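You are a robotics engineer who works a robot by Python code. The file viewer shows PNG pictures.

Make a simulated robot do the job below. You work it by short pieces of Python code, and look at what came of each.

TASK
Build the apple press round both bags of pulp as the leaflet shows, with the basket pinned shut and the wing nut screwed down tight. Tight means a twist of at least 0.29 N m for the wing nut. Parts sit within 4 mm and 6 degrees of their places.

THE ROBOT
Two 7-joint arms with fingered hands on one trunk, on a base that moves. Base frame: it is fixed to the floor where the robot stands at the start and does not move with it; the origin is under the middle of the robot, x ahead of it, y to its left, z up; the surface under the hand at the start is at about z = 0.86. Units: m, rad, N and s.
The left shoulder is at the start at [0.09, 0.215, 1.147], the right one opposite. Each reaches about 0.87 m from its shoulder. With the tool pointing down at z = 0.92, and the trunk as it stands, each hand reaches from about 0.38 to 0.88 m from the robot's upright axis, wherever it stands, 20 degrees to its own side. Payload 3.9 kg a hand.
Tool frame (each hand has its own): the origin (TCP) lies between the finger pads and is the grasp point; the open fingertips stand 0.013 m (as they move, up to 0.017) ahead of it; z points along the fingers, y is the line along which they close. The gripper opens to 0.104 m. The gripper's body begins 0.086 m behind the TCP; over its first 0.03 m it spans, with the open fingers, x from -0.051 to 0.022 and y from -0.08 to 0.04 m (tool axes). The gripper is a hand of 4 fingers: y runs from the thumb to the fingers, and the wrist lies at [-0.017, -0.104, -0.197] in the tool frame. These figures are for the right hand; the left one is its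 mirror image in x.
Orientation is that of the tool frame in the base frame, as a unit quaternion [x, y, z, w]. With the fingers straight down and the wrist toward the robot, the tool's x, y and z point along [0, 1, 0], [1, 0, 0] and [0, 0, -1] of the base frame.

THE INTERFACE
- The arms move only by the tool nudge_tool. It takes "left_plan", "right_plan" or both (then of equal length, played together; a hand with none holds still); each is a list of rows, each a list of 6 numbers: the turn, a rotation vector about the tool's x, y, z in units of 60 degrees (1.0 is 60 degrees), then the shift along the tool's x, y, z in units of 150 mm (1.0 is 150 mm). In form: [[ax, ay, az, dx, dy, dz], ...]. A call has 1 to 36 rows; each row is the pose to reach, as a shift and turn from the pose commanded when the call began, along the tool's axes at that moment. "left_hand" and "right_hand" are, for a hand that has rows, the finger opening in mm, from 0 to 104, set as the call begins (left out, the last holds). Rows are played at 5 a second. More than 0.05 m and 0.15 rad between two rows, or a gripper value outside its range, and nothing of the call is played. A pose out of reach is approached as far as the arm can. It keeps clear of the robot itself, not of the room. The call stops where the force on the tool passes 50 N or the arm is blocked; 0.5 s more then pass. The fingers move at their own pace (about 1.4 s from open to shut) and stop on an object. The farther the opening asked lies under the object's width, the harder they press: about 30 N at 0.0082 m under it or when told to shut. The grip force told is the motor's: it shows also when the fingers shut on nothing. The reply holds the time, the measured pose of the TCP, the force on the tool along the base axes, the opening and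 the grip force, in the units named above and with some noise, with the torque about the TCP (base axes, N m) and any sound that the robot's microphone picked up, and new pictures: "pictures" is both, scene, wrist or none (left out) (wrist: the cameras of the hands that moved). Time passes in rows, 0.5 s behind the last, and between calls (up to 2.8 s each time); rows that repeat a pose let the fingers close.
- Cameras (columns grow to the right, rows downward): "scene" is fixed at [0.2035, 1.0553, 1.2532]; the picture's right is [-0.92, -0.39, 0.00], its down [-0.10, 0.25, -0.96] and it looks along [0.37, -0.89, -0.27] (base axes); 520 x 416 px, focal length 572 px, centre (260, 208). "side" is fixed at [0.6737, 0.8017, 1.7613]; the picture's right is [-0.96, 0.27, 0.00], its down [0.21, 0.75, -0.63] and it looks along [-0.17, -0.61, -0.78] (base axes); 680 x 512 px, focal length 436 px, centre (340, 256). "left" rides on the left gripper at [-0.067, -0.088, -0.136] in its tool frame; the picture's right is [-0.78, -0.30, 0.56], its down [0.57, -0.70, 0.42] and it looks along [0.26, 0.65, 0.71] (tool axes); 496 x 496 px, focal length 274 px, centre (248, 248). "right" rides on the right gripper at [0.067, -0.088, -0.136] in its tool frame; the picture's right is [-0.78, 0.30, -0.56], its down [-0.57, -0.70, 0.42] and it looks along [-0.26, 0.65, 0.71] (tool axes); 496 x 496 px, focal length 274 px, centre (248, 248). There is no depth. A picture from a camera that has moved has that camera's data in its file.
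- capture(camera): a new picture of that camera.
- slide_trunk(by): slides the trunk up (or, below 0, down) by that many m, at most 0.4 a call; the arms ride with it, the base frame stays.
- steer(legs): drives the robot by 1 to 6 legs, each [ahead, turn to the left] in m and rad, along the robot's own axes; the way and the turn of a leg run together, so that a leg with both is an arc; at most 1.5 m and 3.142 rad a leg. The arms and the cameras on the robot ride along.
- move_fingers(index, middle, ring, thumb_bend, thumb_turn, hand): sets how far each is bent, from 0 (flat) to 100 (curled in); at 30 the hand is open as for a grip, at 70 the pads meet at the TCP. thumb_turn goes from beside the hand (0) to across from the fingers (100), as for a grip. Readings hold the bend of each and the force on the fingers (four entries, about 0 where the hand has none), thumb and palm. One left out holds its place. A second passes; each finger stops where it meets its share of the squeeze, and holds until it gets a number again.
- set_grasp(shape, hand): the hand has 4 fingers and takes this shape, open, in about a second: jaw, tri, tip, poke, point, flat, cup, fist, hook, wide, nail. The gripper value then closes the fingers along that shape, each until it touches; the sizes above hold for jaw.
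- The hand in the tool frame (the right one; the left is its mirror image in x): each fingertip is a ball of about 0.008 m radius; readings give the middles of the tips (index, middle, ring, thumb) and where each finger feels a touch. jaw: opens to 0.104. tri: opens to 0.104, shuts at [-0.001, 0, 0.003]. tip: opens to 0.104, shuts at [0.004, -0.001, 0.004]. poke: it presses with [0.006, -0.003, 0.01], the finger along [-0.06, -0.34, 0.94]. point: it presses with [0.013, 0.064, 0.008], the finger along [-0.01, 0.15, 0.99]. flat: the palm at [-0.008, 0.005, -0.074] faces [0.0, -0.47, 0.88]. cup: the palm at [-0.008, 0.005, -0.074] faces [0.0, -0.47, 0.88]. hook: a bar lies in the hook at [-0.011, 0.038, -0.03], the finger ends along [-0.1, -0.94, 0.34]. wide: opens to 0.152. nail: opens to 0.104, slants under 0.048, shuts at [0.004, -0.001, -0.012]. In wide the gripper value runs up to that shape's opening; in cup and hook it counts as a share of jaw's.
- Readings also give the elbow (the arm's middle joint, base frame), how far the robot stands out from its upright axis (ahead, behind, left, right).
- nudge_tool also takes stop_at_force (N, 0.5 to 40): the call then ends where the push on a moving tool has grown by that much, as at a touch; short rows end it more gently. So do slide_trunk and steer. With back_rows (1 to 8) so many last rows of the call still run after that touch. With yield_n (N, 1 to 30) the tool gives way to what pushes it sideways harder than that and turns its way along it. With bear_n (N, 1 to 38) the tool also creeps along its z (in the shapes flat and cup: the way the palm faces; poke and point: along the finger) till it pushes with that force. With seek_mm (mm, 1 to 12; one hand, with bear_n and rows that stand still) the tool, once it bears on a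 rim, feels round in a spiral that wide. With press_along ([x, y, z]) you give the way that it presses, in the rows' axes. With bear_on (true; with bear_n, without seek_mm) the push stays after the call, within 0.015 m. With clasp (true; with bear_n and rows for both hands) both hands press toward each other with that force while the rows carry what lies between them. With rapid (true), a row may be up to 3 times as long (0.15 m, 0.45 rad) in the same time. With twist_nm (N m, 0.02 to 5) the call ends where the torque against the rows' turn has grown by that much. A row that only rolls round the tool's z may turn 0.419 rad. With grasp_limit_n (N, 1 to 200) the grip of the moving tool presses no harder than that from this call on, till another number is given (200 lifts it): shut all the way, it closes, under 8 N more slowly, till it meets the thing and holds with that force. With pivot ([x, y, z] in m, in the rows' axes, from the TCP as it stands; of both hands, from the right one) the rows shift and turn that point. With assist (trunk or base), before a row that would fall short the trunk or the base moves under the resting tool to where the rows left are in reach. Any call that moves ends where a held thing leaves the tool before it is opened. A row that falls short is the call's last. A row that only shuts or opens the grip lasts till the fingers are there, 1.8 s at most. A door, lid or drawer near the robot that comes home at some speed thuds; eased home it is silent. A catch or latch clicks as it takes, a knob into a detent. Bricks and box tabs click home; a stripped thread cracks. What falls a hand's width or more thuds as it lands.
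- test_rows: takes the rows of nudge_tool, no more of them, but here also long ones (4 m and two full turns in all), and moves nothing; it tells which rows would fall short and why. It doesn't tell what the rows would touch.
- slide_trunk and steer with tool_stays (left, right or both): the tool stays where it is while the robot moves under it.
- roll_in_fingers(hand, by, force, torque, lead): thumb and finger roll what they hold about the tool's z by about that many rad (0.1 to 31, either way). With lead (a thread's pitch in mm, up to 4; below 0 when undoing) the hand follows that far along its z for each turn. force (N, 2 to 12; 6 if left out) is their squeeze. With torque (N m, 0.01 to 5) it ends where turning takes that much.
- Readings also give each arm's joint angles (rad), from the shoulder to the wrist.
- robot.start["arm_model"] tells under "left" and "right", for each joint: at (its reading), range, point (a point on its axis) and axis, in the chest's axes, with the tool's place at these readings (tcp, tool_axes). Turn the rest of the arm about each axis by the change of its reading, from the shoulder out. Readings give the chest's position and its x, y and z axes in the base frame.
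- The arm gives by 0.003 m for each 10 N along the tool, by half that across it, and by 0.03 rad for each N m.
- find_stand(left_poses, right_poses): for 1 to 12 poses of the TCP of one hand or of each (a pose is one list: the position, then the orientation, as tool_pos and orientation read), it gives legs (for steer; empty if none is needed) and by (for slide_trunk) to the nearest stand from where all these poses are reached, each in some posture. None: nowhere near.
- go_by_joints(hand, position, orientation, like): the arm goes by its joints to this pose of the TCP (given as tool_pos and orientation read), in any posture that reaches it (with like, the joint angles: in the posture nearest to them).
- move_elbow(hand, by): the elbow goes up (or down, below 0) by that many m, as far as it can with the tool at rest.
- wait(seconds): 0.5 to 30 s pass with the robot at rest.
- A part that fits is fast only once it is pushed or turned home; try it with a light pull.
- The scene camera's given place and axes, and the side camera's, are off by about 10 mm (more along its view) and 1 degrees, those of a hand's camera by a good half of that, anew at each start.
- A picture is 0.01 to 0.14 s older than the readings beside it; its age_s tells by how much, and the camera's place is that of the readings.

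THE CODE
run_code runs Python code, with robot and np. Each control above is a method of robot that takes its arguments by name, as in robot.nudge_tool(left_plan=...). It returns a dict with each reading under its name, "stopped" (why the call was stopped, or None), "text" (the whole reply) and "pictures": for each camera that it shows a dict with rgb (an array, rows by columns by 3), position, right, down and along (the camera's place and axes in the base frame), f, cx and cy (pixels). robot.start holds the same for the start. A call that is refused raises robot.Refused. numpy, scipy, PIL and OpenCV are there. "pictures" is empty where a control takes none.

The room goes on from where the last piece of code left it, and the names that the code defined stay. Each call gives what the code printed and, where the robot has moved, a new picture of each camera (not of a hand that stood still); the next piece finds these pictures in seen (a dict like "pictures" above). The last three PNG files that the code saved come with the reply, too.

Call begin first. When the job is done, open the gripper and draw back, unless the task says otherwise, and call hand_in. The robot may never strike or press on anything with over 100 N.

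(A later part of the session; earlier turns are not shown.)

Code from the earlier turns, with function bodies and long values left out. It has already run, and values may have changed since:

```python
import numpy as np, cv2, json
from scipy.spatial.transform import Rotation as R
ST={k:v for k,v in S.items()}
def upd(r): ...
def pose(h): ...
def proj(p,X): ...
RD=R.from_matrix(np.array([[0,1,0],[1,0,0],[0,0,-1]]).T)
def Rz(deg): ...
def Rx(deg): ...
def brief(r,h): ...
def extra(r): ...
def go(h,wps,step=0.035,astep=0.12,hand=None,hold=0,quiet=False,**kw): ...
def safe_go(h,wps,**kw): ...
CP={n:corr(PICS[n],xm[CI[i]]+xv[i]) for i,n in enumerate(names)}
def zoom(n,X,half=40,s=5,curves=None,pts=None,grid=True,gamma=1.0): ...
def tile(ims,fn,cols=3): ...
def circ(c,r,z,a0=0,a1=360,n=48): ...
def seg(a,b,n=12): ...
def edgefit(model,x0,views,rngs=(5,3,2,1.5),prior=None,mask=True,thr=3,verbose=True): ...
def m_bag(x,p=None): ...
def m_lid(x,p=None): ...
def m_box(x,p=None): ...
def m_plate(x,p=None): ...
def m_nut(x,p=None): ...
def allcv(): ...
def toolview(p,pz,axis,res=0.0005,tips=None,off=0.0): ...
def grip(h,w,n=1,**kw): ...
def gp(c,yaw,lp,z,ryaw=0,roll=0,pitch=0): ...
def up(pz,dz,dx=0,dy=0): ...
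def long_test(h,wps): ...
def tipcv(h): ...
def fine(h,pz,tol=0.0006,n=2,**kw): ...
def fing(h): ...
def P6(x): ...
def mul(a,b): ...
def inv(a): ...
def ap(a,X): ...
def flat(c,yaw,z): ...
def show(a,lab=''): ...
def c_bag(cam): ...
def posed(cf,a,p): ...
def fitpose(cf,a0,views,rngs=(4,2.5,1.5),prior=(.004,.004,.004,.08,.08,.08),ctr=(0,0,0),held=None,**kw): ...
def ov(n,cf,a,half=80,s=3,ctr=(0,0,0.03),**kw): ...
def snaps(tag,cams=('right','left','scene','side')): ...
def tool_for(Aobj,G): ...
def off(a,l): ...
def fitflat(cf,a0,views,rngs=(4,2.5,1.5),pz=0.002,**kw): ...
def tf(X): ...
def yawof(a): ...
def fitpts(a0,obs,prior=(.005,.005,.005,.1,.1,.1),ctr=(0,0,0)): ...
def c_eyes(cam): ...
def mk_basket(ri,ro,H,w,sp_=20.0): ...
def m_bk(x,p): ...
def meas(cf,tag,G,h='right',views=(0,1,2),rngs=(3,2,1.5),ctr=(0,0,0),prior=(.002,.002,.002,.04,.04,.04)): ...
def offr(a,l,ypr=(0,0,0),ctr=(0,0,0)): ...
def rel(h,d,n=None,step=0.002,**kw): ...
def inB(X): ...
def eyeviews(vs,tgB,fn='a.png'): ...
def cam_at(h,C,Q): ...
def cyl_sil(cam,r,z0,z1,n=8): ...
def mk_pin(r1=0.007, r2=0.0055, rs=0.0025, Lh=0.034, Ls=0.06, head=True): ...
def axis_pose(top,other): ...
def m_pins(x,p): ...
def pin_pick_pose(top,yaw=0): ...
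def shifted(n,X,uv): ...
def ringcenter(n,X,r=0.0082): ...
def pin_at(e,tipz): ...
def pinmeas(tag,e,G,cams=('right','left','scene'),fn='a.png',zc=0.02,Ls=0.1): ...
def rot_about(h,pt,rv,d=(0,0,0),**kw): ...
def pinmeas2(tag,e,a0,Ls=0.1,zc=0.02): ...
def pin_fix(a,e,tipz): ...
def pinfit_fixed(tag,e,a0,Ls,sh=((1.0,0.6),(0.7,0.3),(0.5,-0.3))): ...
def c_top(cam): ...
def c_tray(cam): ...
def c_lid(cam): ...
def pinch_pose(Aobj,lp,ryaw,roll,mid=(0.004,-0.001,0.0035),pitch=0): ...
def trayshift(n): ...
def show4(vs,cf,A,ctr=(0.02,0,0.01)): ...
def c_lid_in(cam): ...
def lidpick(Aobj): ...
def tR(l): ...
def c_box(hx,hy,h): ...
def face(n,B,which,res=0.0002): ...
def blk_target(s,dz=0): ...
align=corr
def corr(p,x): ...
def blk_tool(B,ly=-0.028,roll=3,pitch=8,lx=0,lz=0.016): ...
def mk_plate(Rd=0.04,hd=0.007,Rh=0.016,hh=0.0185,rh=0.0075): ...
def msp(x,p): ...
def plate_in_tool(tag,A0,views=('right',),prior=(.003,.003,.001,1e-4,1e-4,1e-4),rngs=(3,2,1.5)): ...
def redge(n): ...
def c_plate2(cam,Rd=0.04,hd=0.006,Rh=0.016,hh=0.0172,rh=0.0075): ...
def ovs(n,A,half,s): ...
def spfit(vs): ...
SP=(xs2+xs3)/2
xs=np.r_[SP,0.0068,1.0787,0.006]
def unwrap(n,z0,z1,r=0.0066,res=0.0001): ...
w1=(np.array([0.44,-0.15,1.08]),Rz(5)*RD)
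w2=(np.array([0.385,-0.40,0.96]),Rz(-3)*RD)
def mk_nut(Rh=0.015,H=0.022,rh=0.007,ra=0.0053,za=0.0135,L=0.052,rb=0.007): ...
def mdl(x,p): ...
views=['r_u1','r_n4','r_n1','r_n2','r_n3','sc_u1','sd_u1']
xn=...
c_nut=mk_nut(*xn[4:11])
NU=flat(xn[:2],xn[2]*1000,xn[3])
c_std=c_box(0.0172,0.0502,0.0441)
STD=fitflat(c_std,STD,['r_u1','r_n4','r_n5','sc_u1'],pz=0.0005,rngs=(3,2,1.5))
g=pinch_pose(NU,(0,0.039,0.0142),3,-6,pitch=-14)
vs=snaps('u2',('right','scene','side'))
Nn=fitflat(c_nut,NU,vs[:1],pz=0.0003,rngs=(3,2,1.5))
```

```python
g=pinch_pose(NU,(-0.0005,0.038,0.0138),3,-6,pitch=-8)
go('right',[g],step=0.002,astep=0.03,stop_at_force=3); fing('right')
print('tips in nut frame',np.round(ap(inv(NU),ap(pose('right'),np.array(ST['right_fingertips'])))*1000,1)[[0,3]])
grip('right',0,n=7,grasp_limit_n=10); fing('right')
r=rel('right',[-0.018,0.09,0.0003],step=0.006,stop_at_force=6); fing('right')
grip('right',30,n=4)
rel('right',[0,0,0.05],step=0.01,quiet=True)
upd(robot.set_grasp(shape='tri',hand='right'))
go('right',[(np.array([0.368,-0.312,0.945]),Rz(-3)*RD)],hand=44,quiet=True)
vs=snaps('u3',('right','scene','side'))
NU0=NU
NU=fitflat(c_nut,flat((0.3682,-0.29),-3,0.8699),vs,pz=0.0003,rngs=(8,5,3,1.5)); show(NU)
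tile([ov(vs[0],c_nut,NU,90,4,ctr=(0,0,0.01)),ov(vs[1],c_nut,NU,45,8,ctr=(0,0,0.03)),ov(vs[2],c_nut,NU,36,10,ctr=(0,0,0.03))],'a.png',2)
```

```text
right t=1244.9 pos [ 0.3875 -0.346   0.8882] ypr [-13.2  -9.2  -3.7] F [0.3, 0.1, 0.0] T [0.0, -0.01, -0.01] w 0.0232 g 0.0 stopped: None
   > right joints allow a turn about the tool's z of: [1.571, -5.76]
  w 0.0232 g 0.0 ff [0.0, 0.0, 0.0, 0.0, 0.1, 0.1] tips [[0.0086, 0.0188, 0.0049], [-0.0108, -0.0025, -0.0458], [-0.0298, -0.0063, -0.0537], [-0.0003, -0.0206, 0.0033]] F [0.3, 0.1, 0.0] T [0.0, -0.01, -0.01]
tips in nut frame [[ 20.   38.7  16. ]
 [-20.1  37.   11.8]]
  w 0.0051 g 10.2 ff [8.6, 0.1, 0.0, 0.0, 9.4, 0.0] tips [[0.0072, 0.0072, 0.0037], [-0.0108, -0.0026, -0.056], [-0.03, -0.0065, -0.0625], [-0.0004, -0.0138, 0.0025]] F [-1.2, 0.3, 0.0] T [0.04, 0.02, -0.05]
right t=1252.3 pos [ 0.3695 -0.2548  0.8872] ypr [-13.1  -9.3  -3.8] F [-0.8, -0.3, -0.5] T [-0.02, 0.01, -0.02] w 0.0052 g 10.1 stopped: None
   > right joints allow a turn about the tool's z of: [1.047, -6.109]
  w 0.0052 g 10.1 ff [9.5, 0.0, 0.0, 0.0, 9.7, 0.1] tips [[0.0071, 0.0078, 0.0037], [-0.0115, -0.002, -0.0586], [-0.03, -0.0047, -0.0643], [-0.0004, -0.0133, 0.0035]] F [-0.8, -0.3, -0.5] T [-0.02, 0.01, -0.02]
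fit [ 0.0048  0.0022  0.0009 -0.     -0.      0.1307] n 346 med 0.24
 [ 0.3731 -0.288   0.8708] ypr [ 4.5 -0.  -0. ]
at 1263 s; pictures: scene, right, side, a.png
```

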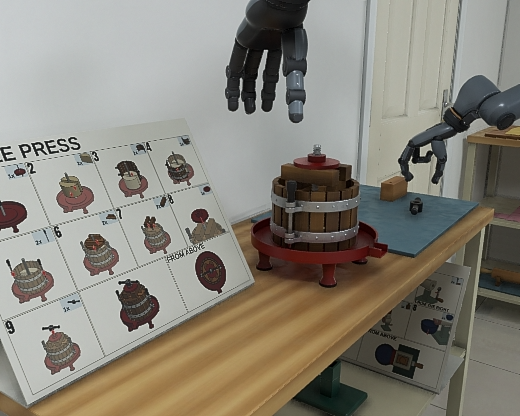

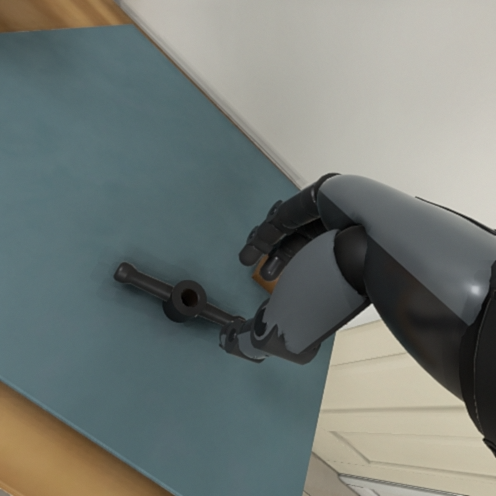

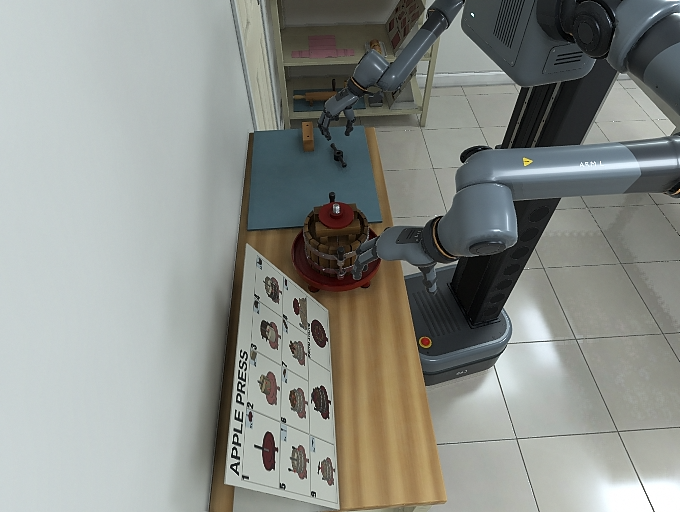

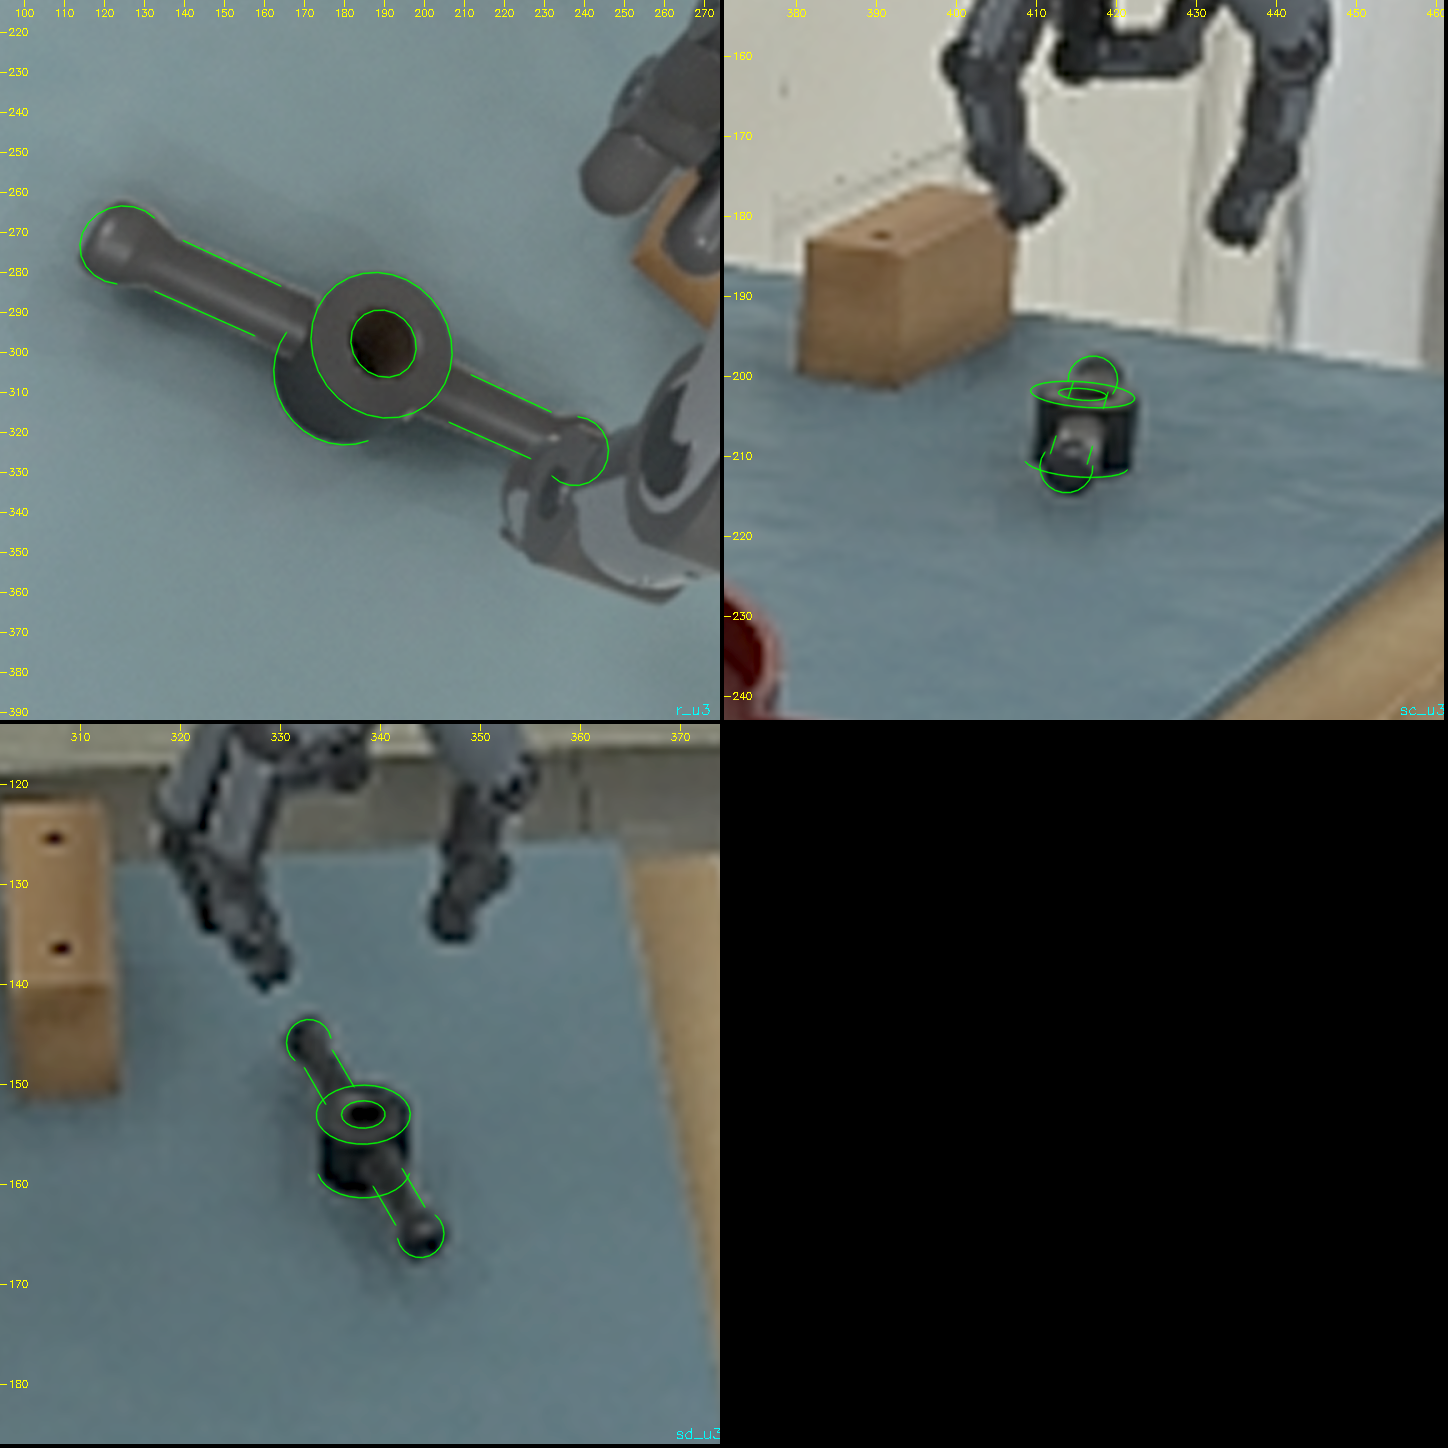

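```python
NU=flat(NU[0][:2],4.5,0.8702)
Qn=NU[1]*RD*Rx(-1.0)
g=(ap(NU,np.array([0,0,0.0138]))-Qn.apply([-0.0012,0.0,0.0035]),Qn)
go('right',[up(g,0.03)],hand=42,quiet=True,step=0.015,hold=2)
go('right',[up(g,0.003)],step=0.004,stop_at_force=3)
def nut_in_tool(tag,A0,views=('right',),prior=(.002,.002,.0005,1e-4,1e-4,.03),rngs=(3,2,1.5),mask=False):
    vs=snaps(tag,views)
    Pn=fitpose(c_nut,A0,vs,rngs=rngs,prior=prior,mask=mask,verbose=False); d=mul(inv(pose('right')),Pn)
    print(tag,'nut mid in tool',np.round(ap(d,np.array([0,0,0.0138]))*1000,2),'axis',np.round(np.degrees(d[1].apply([0,0,1])[:2]),2),'arm',np.round(np.degrees(d[1].apply([0,1,0])),1)); return vs,Pn
vs,Nn=nut_in_tool('u4',NU,('right','scene')); show(Nn); fing('right')
tile([ov(vs[0],c_nut,Nn,90,4,ctr=(0,0,0.01)),ov(vs[1],c_nut,Nn,36,10,ctr=(0,0,0.02))],'a.png',2)
```

```text
right t=1268.5 pos [ 0.3725 -0.2856  0.8894] ypr [ 4.6 -0.9 -0.1] F [0.2, -0.7, 0.8] T [-0.04, -0.01, 0.0] w 0.0428 g 0.0 stopped: None
   > right joints allow a turn about the tool's z of: [1.571, -5.585]
u4 nut mid in tool [-3.67 -0.48  5.64] axis [-0.12  0.89] arm [57.3  0.  -0.1]
 [ 0.3725 -0.2893  0.8702] ypr [ 4.6  0.  -0. ]
  w 0.0428 g 0.1 ff [0.0, 0.0, 0.0, 0.0, 0.0, 0.0] tips [[0.009, 0.0297, 0.0034], [-0.0114, 0.0288, 0.0034], [-0.0297, -0.0066, -0.0535], [-0.0002, -0.03, 0.0028]] F [-0.5, 0.5, -0.7] T [0.01, 0.0, -0.01]
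at 1271 s; pictures: scene, right, side, a.png
```

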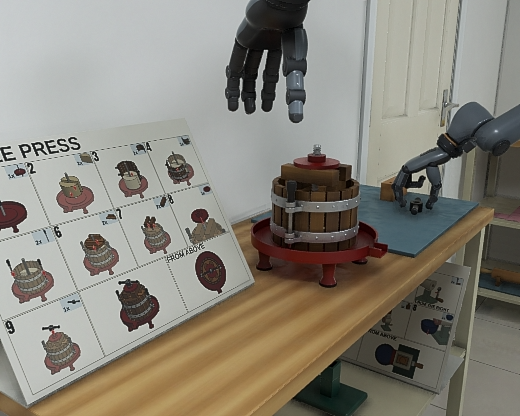

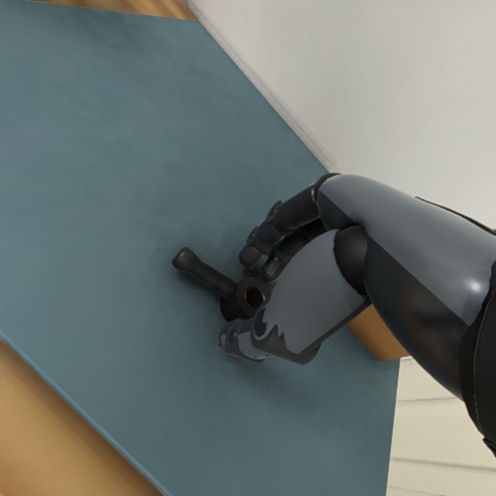

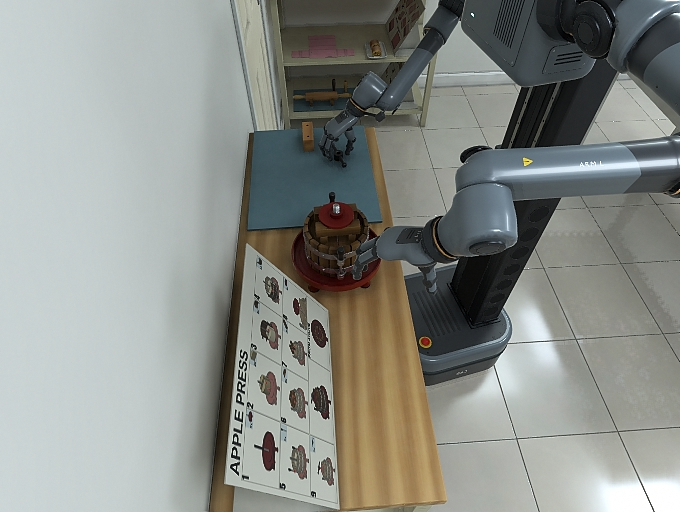

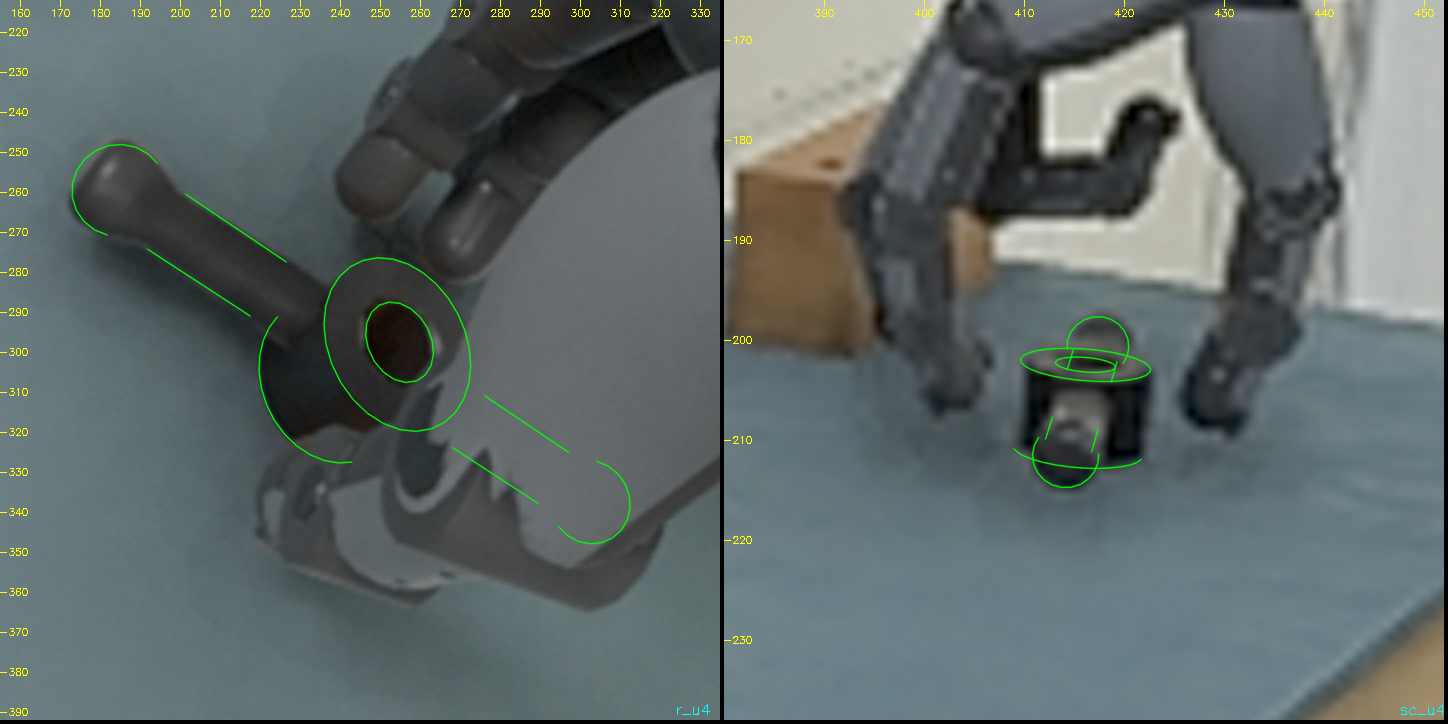

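```python
P,Q=pose('right')
rel('right',Q.apply([-0.0021,-0.0002,0.0022]),n=3,quiet=True,stop_at_force=3)
grip('right',12,n=8,grasp_limit_n=20); fing('right'); print(ST.get('right_touch'))
vs,Nn=nut_in_tool('u5',Nn,('right','scene'))
Gn=mul(inv(pose('right')),Nn)
rel('right',[0,0,0.012],step=0.002); fing('right')
vs,Nn=nut_in_tool('u6',mul(pose('right'),Gn),('right','scene'),prior=(.001,.001,.001,.03,.03,.03)); print(ST['right_mean force'])
Gn=mul(inv(pose('right')),Nn)
tN=flat(SP,10,1.0795+0.012)
hov=tool_for(tN,Gn)
w0=up(pose('right'),0.06); w1=(np.array([0.45,-0.08,1.12]),hov[1])
for y0,y1 in((160,-30),(150,-40),(170,-20)):
    ws=[w0,w1,hov]+[tool_for(flat(SP,y,1.07),Gn) for y in (90,y0,60,y1)]
    long_test('right',ws)
tile([ov(vs[0],c_nut,Nn,90,4,ctr=(0,0,0.01)),ov(vs[1],c_nut,Nn,36,10,ctr=(0,0,0.02))],'a.png',2)
```

```text
w 0.0241 g 13.4 ff [6.1, 6.6, 0.0, 0.0, 10.9, 0.0] tips [[0.0078, 0.0189, 0.0039], [-0.0115, 0.0194, 0.0032], [-0.0295, -0.0052, -0.0638], [0.0009, -0.0188, 0.0019]] F [0.7, -0.7, -0.7] T [0.03, -0.04, 0.0]
[[0.0061, 0.0133, 0.0038], [-0.0089, 0.0145, 0.0031], None, [-0.0021, -0.0141, 0.0014]]
u5 nut mid in tool [-1.69  0.3   2.75] axis [-0.12  0.89] arm [57.3 -1.7 -0.1]
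right t=1282.2 pos [ 0.3729 -0.2891  0.9001] ypr [ 4.6 -0.9 -0.1] F [-0.1, -0.6, -2.3] T [0.01, 0.0, -0.02] w 0.0233 g 19.7 stopped: None
   > right joints allow a turn about the tool's z of: [1.745, -5.585]
  w 0.0233 g 19.7 ff [9.2, 9.0, 0.0, 0.0, 16.8, 0.0] tips [[0.0084, 0.0182, 0.0033], [-0.0115, 0.0194, 0.0032], [-0.0295, -0.0052, -0.0638], [0.0009, -0.0188, 0.0019]] F [-0.1, -0.6, -2.3] T [0.01, 0.0, -0.02]
u6 nut mid in tool [-0.61  0.87  3.26] axis [-0.68  1.46] arm [57.3 -1.2 -0.7]
[-0.27, 0.21, -1.4]
19 every row is in reach
19 every row is in reach
18 every row is in reach
at 1287 s; pictures: scene, right, side, a.png
```

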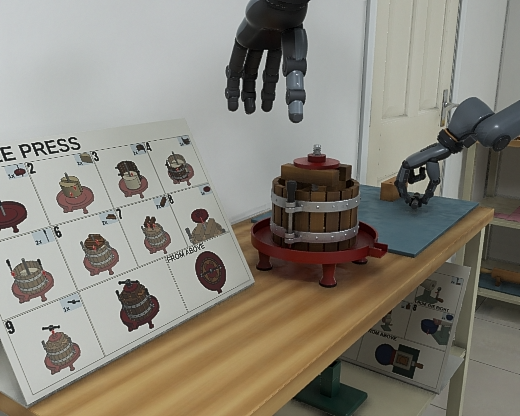

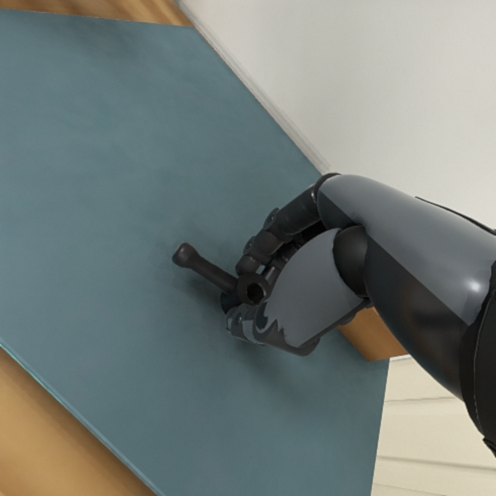

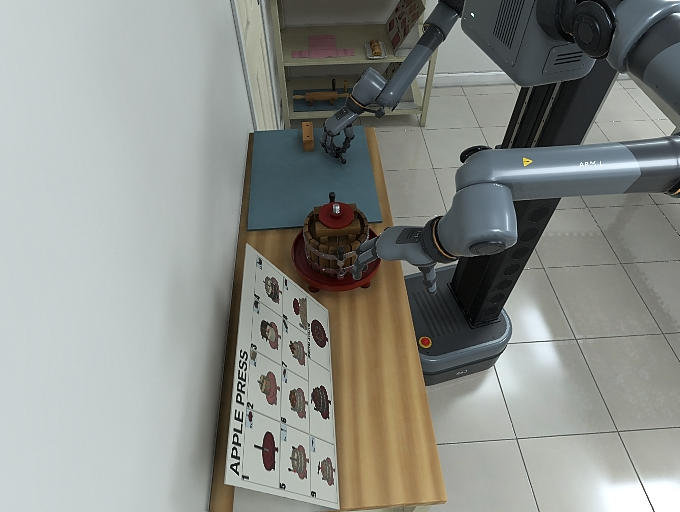

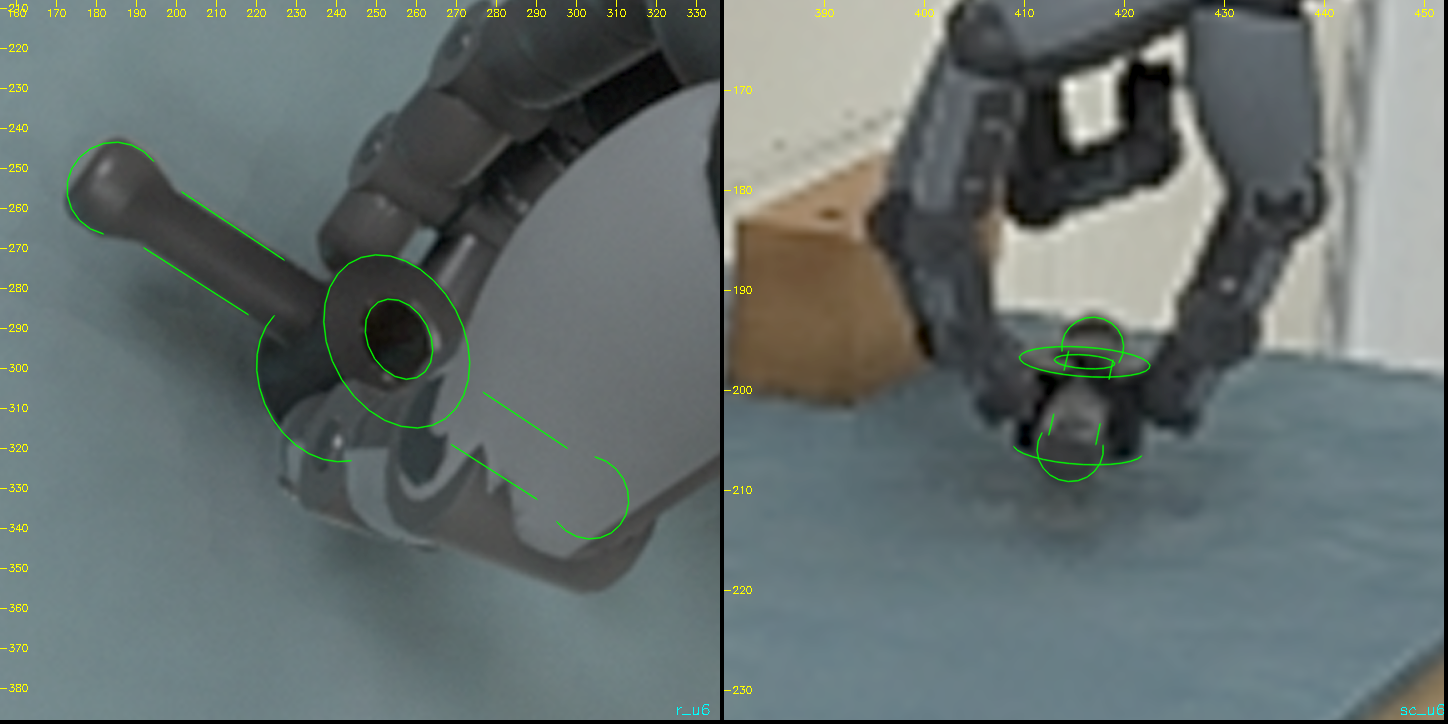

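```python
go('right',[w0,w1,up(hov,0.01),hov],step=0.018); fing('right')
def nutmeas(tag,Gn,views=(0,1,2),prior=(.002,.002,.002,.03,.03,.03),rngs=(3,2,1.5),showit=True):
    vs=snaps(tag); A0=mul(pose('right'),Gn)
    A=fitpose(c_nut,A0,[vs[i] for i in views],rngs=rngs,prior=prior,ctr=(0,0,0.012),mask=False,verbose=False)
    ax=A[1].apply([0,0,1]); yw=A[1].as_euler('ZYX',degrees=True)[0]
    print(tag,'bottom rel spindle mm',np.round((A[0][:2]-SP)*1000,1),'z',round(A[0][2],4),'tilt',np.round(np.degrees(ax[:2]),1),'yaw',round(yw,1),'| pred',np.round((A0[0][:2]-SP)*1000,1),round(A0[0][2],4),'F',ST['right_mean force'])
    if showit:
        def o(n,half,s): return zoom(n,ap(A,np.array([0,0,0.005])),half,s,curves=[c for c in posed(c_nut,A,CP[n])+msp(xs,CP[n]) if c is not None],gamma=.6)
        tile([o(vs[0],90,4),o(vs[1],60,6),o(vs[2],40,9),o(vs[3],36,10)],'a.png',2)
    return vs,A
vs,A=nutmeas('u7',Gn)
```

```text
right t=1295.9 pos [0.4917 0.1236 1.1095] ypr [ 8.8 -1.8 -0.1] F [0.2, 1.0, -0.6] T [0.01, 0.01, 0.02] w 0.0229 g 19.8 stopped: None
   > right joints allow a turn about the tool's z of: [0.698, -2.967]
  w 0.0229 g 19.8 ff [8.0, 9.6, 0.1, 0.1, 15.9, 0.0] tips [[0.0084, 0.0182, 0.0033], [-0.0115, 0.0194, 0.0032], [-0.0295, -0.0052, -0.0638], [0.0009, -0.0188, 0.0019]] F [0.2, 1.0, -0.6] T [0.01, 0.01, 0.02]
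u7 bottom rel spindle mm [ 1.6 -1. ] z 1.0927 tilt [-1.5 -0.1] yaw 9.9 | pred [1.2 0.9] 1.0926 F [-0.44, 0.27, -1.68]
at 1300 s; pictures: scene, right, side, a.png
```

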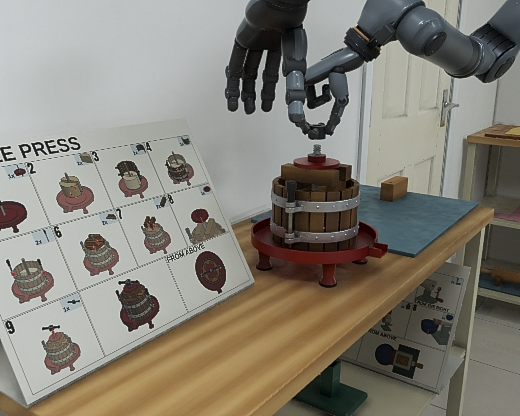

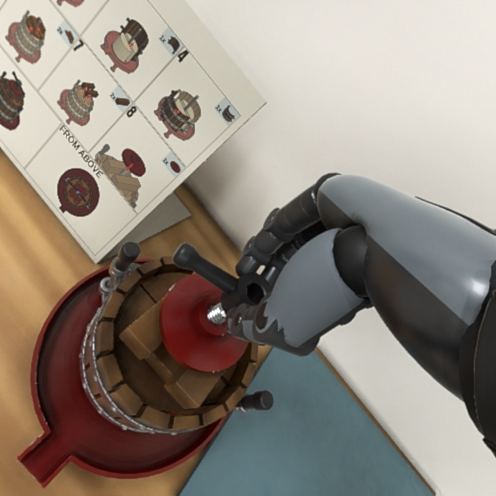

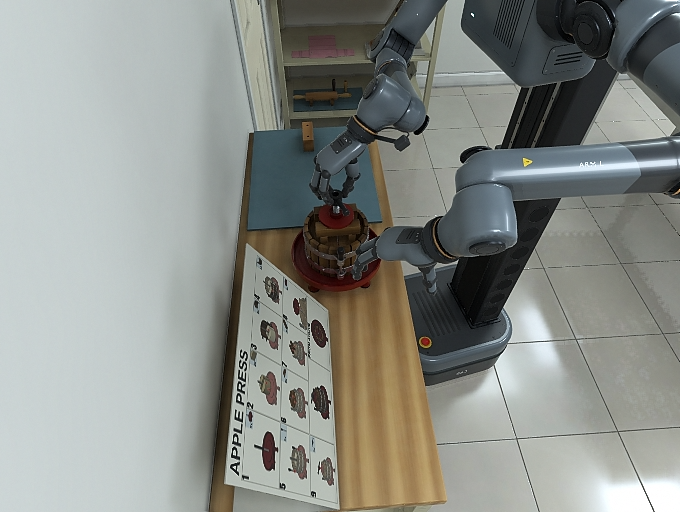

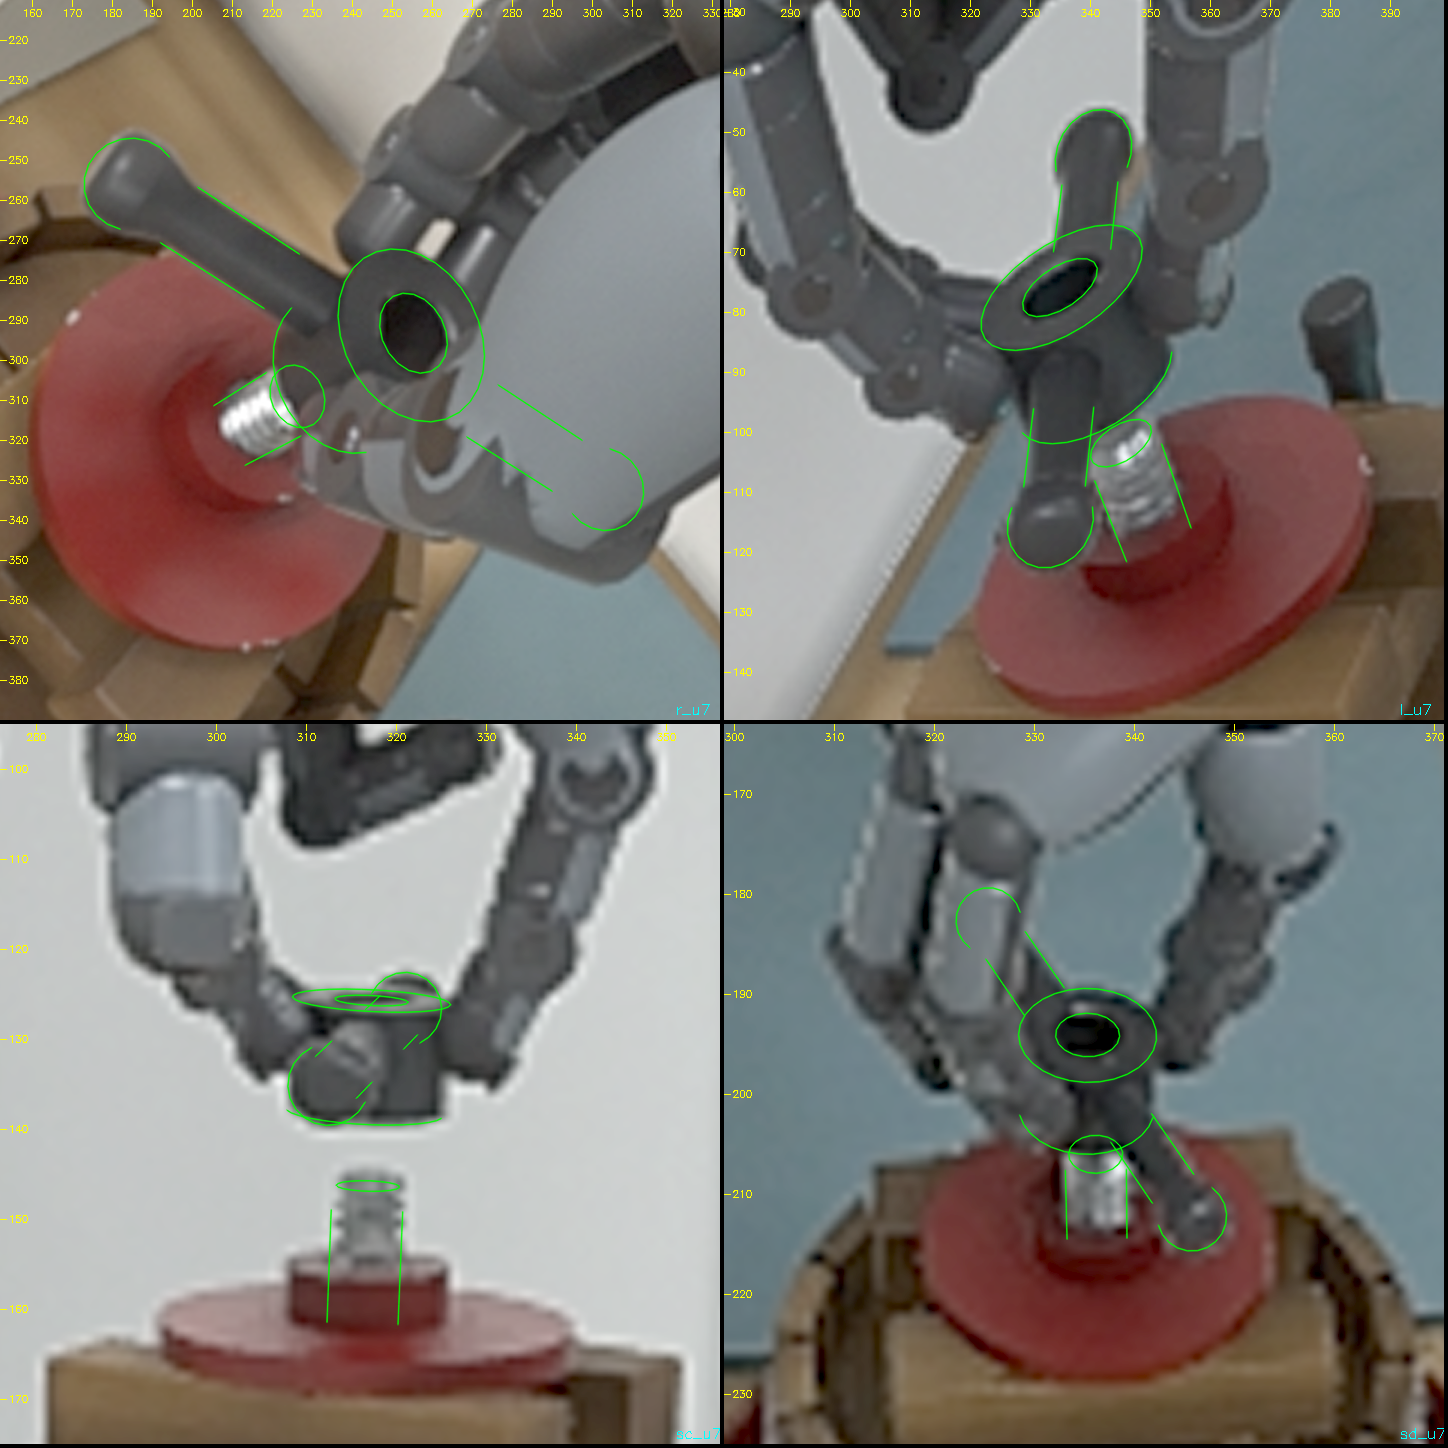

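```python
Gn=mul(inv(pose('right')),A)
print('nut mid in tool',ap(Gn,np.array([0,0,0.0138]))*1000, np.degrees(Gn[1].apply([0,0,1])))
align(A,flat(SP,10,1.0875),step=0.002,quiet=True)
CN=np.array([-0.0015,0.0005,0.0033]); AXN=-Gn[1].apply([0,0,1])
def turn_rows(deg,dz=0,step=5.0,d=(0,0,0),c=None,ax=None):
    c=CN if c is None else c; ax=AXN if ax is None else ax
    n=max(1,int(np.ceil(abs(deg)/step-1e-6))); rows=[]
    for k in range(1,n+1):
        rv=ax*np.radians(deg)*k/n; t=c-R.from_rotvec(rv).apply(c)+(ax*dz+np.array(d))*k/n
        rows.append([float(v) for v in np.r_[rv/np.radians(60),t/0.15]])
    return rows
def turn(deg,dz=0,step=5.0,d=(0,0,0),hold=0,quiet=False,**kw):
    rows=turn_rows(deg,dz,step,d); rows+=[rows[-1]]*hold
    r=upd(robot.nudge_tool(right_plan=rows,**kw))
    if not quiet: brief(r,'right'); extra(r)
    return r
LOG=[]
vs,A=nutmeas('u8',Gn,showit=False); LOG.append(A)
for k,dg in enumerate((-45,-45,-50)):
    r=turn(dg,stop_at_force=4); print('   elbow',ST['right_elbow'],ST['right_joint angles'],ST['chest position'])
    if r['stopped']: break
    vs,A=nutmeas('u9%d'%k,Gn,showit=(k==2)); LOG.append(A)
```

```text
nut mid in tool [-2.3563  0.6986  3.172 ] [ -0.0432   0.2825 -57.2951]
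u8 bottom rel spindle mm [-1.2 -0.2] z 1.0872 tilt [0.9 0.9] yaw 10.6 | pred [-0.6 -0.5] 1.0874 F [-0.06, -0.18, -1.87]
right t=1310.3 pos [0.489  0.1233 1.105 ] ypr [54.   0.2 -0.2] F [-0.3, 0.5, -1.6] T [-0.02, 0.03, 0.01] w 0.0223 g 20.0 stopped: None
   > right joints allow a turn about the tool's z of: [1.396, -2.094]
   elbow [0.2878, -0.282, 1.2679] [0.719, 0.384, -1.114, 1.791, 0.546, -1.093, 0.447] [0.0003, 0.0007, 1.4653]
u90 bottom rel spindle mm [-0.  -0.4] z 1.0868 tilt [-0.3  0.8] yaw 55.3 | pred [-1.  -1.5] 1.0881 F [-0.07, -0.35, -1.85]
right t=1317.7 pos [0.4901 0.1236 1.1048] ypr [98.9 -0.4  0.2] F [0.8, 0.7, -1.4] T [0.01, 0.01, 0.0] w 0.0219 g 19.9 stopped: None
   > right joints allow a turn about the tool's z of: [2.269, -1.396]
   elbow [0.3319, -0.2727, 1.3166] [0.932, 0.405, -1.084, 1.587, 1.349, -1.065, -0.583] [0.0004, 0.0008, 1.4653]
u91 bottom rel spindle mm [-0.5  0.6] z 1.0869 tilt [-0.4  0.1] yaw 100.1 | pred [-0.1  0.8] 1.088 F [-0.07, -0.1, -2.0]
right t=1325.2 pos [0.4902 0.1223 1.1044] ypr [149.1  -0.4   0.5] F [0.1, -0.3, -1.3] T [-0.01, -0.03, -0.01] w 0.0219 g 20.3 stopped: None
   > right joints allow a turn about the tool's z of: [3.316, -0.349]
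   elbow [0.3504, -0.1696, 1.3638] [1.176, 0.106, -1.07, 1.002, 1.726, -1.553, -1.585] [0.0003, 0.0009, 1.4656]
u92 bottom rel spindle mm [-1.5  0.6] z 1.087 tilt [ 0.2 -0.1] yaw 149.8 | pred [-1.5  0.5] 1.0874 F [0.15, -0.12, -1.7]
at 1329 s; pictures: scene, right, side, a.png
```

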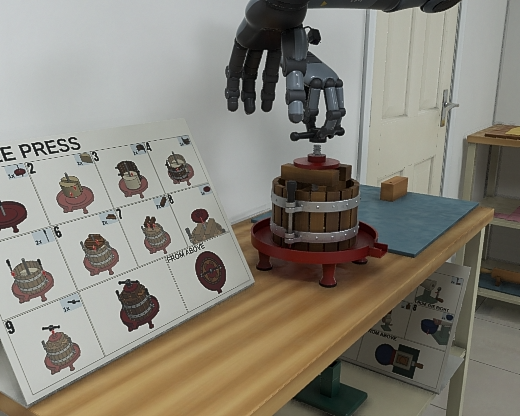

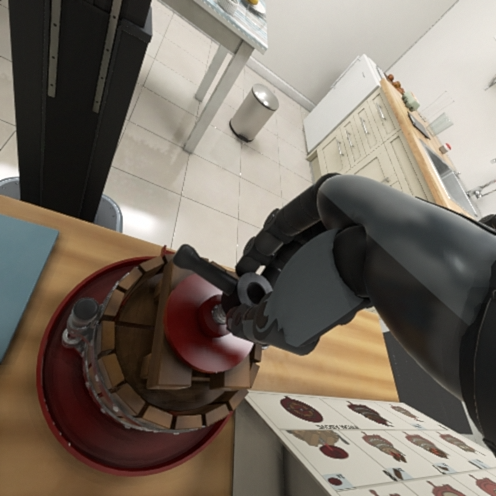

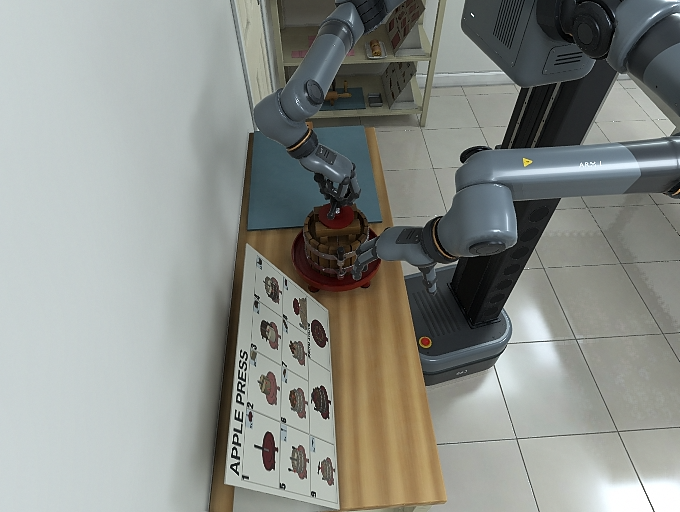

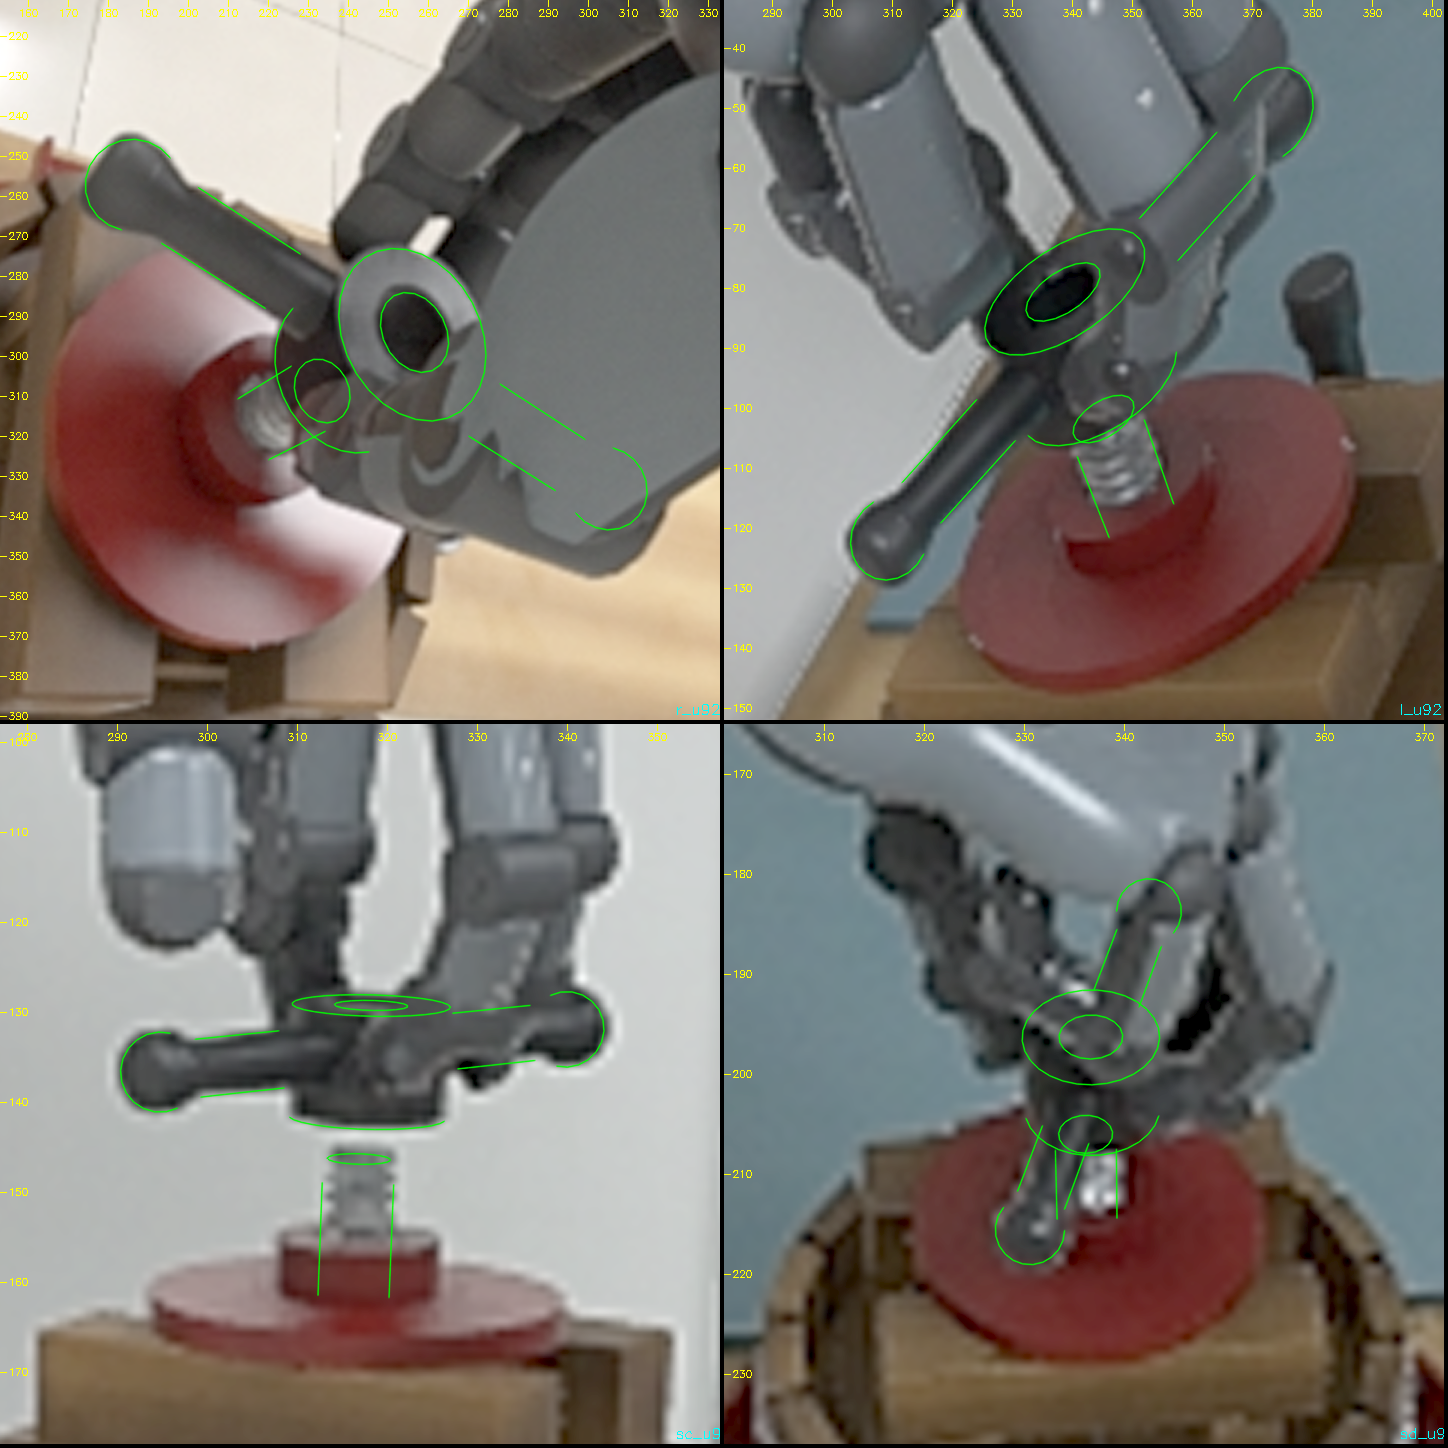

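```python
rel('right',[0.0012,-0.0006,-0.004],n=3,quiet=True)
vs,A=nutmeas('u10',Gn,showit=False)
e=SP-A[0][:2]
if np.linalg.norm(e)>0.0006: rel('right',[e[0]*0.8,e[1]*0.8,0],n=2,quiet=True)
r=rel('right',[0,0,-0.012],step=0.0006,stop_at_force=3.5); print(r['text'] if 'sound' in r['text'] or 'click' in r['text'] else '')
vs,A=nutmeas('u11',Gn); fing('right')
```

```text
u10 bottom rel spindle mm [-0.1  0.8] z 1.0826 tilt [0. 1.] yaw 150.8 | pred [-0.   0.4] 1.0841 F [-0.21, -0.12, -1.7]
right t=1340.5 pos [0.4922 0.1199 1.0982] ypr [148.9  -0.4   0.5] F [-1.2, -0.6, -2.6] T [0.0, 0.0, 0.03] w 0.0217 g 19.9 stopped: stopped in row 9 (right hand): the force on the tool changed by as much as was asked; the commanded pose now lies on the row's line, as far along as the tool got
   > right joints allow a turn about the tool's z of: [3.316, -0.349]
   > stopped in row 9 (right hand): the force on the tool changed by as much as was asked; the commanded pose now lies on the row's line, as far along as the tool got

u11 bottom rel spindle mm [-0.7 -0.4] z 1.08 tilt [ 0.7 -0.3] yaw 149.7 | pred [ 0.5 -1.6] 1.0812 F [-1.09, -1.15, -2.12]
  w 0.0217 g 20.2 ff [7.8, 10.5, 0.1, 0.0, 16.5, 0.1] tips [[0.008, 0.0182, 0.0039], [-0.0113, 0.0203, 0.0035], [-0.0295, -0.0052, -0.0638], [0.0, -0.0193, 0.0037]] F [-1.1, -1.9, -1.3] T [0.01, 0.02, 0.02]
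at 1345 s; pictures: scene, right, side, a.png
```

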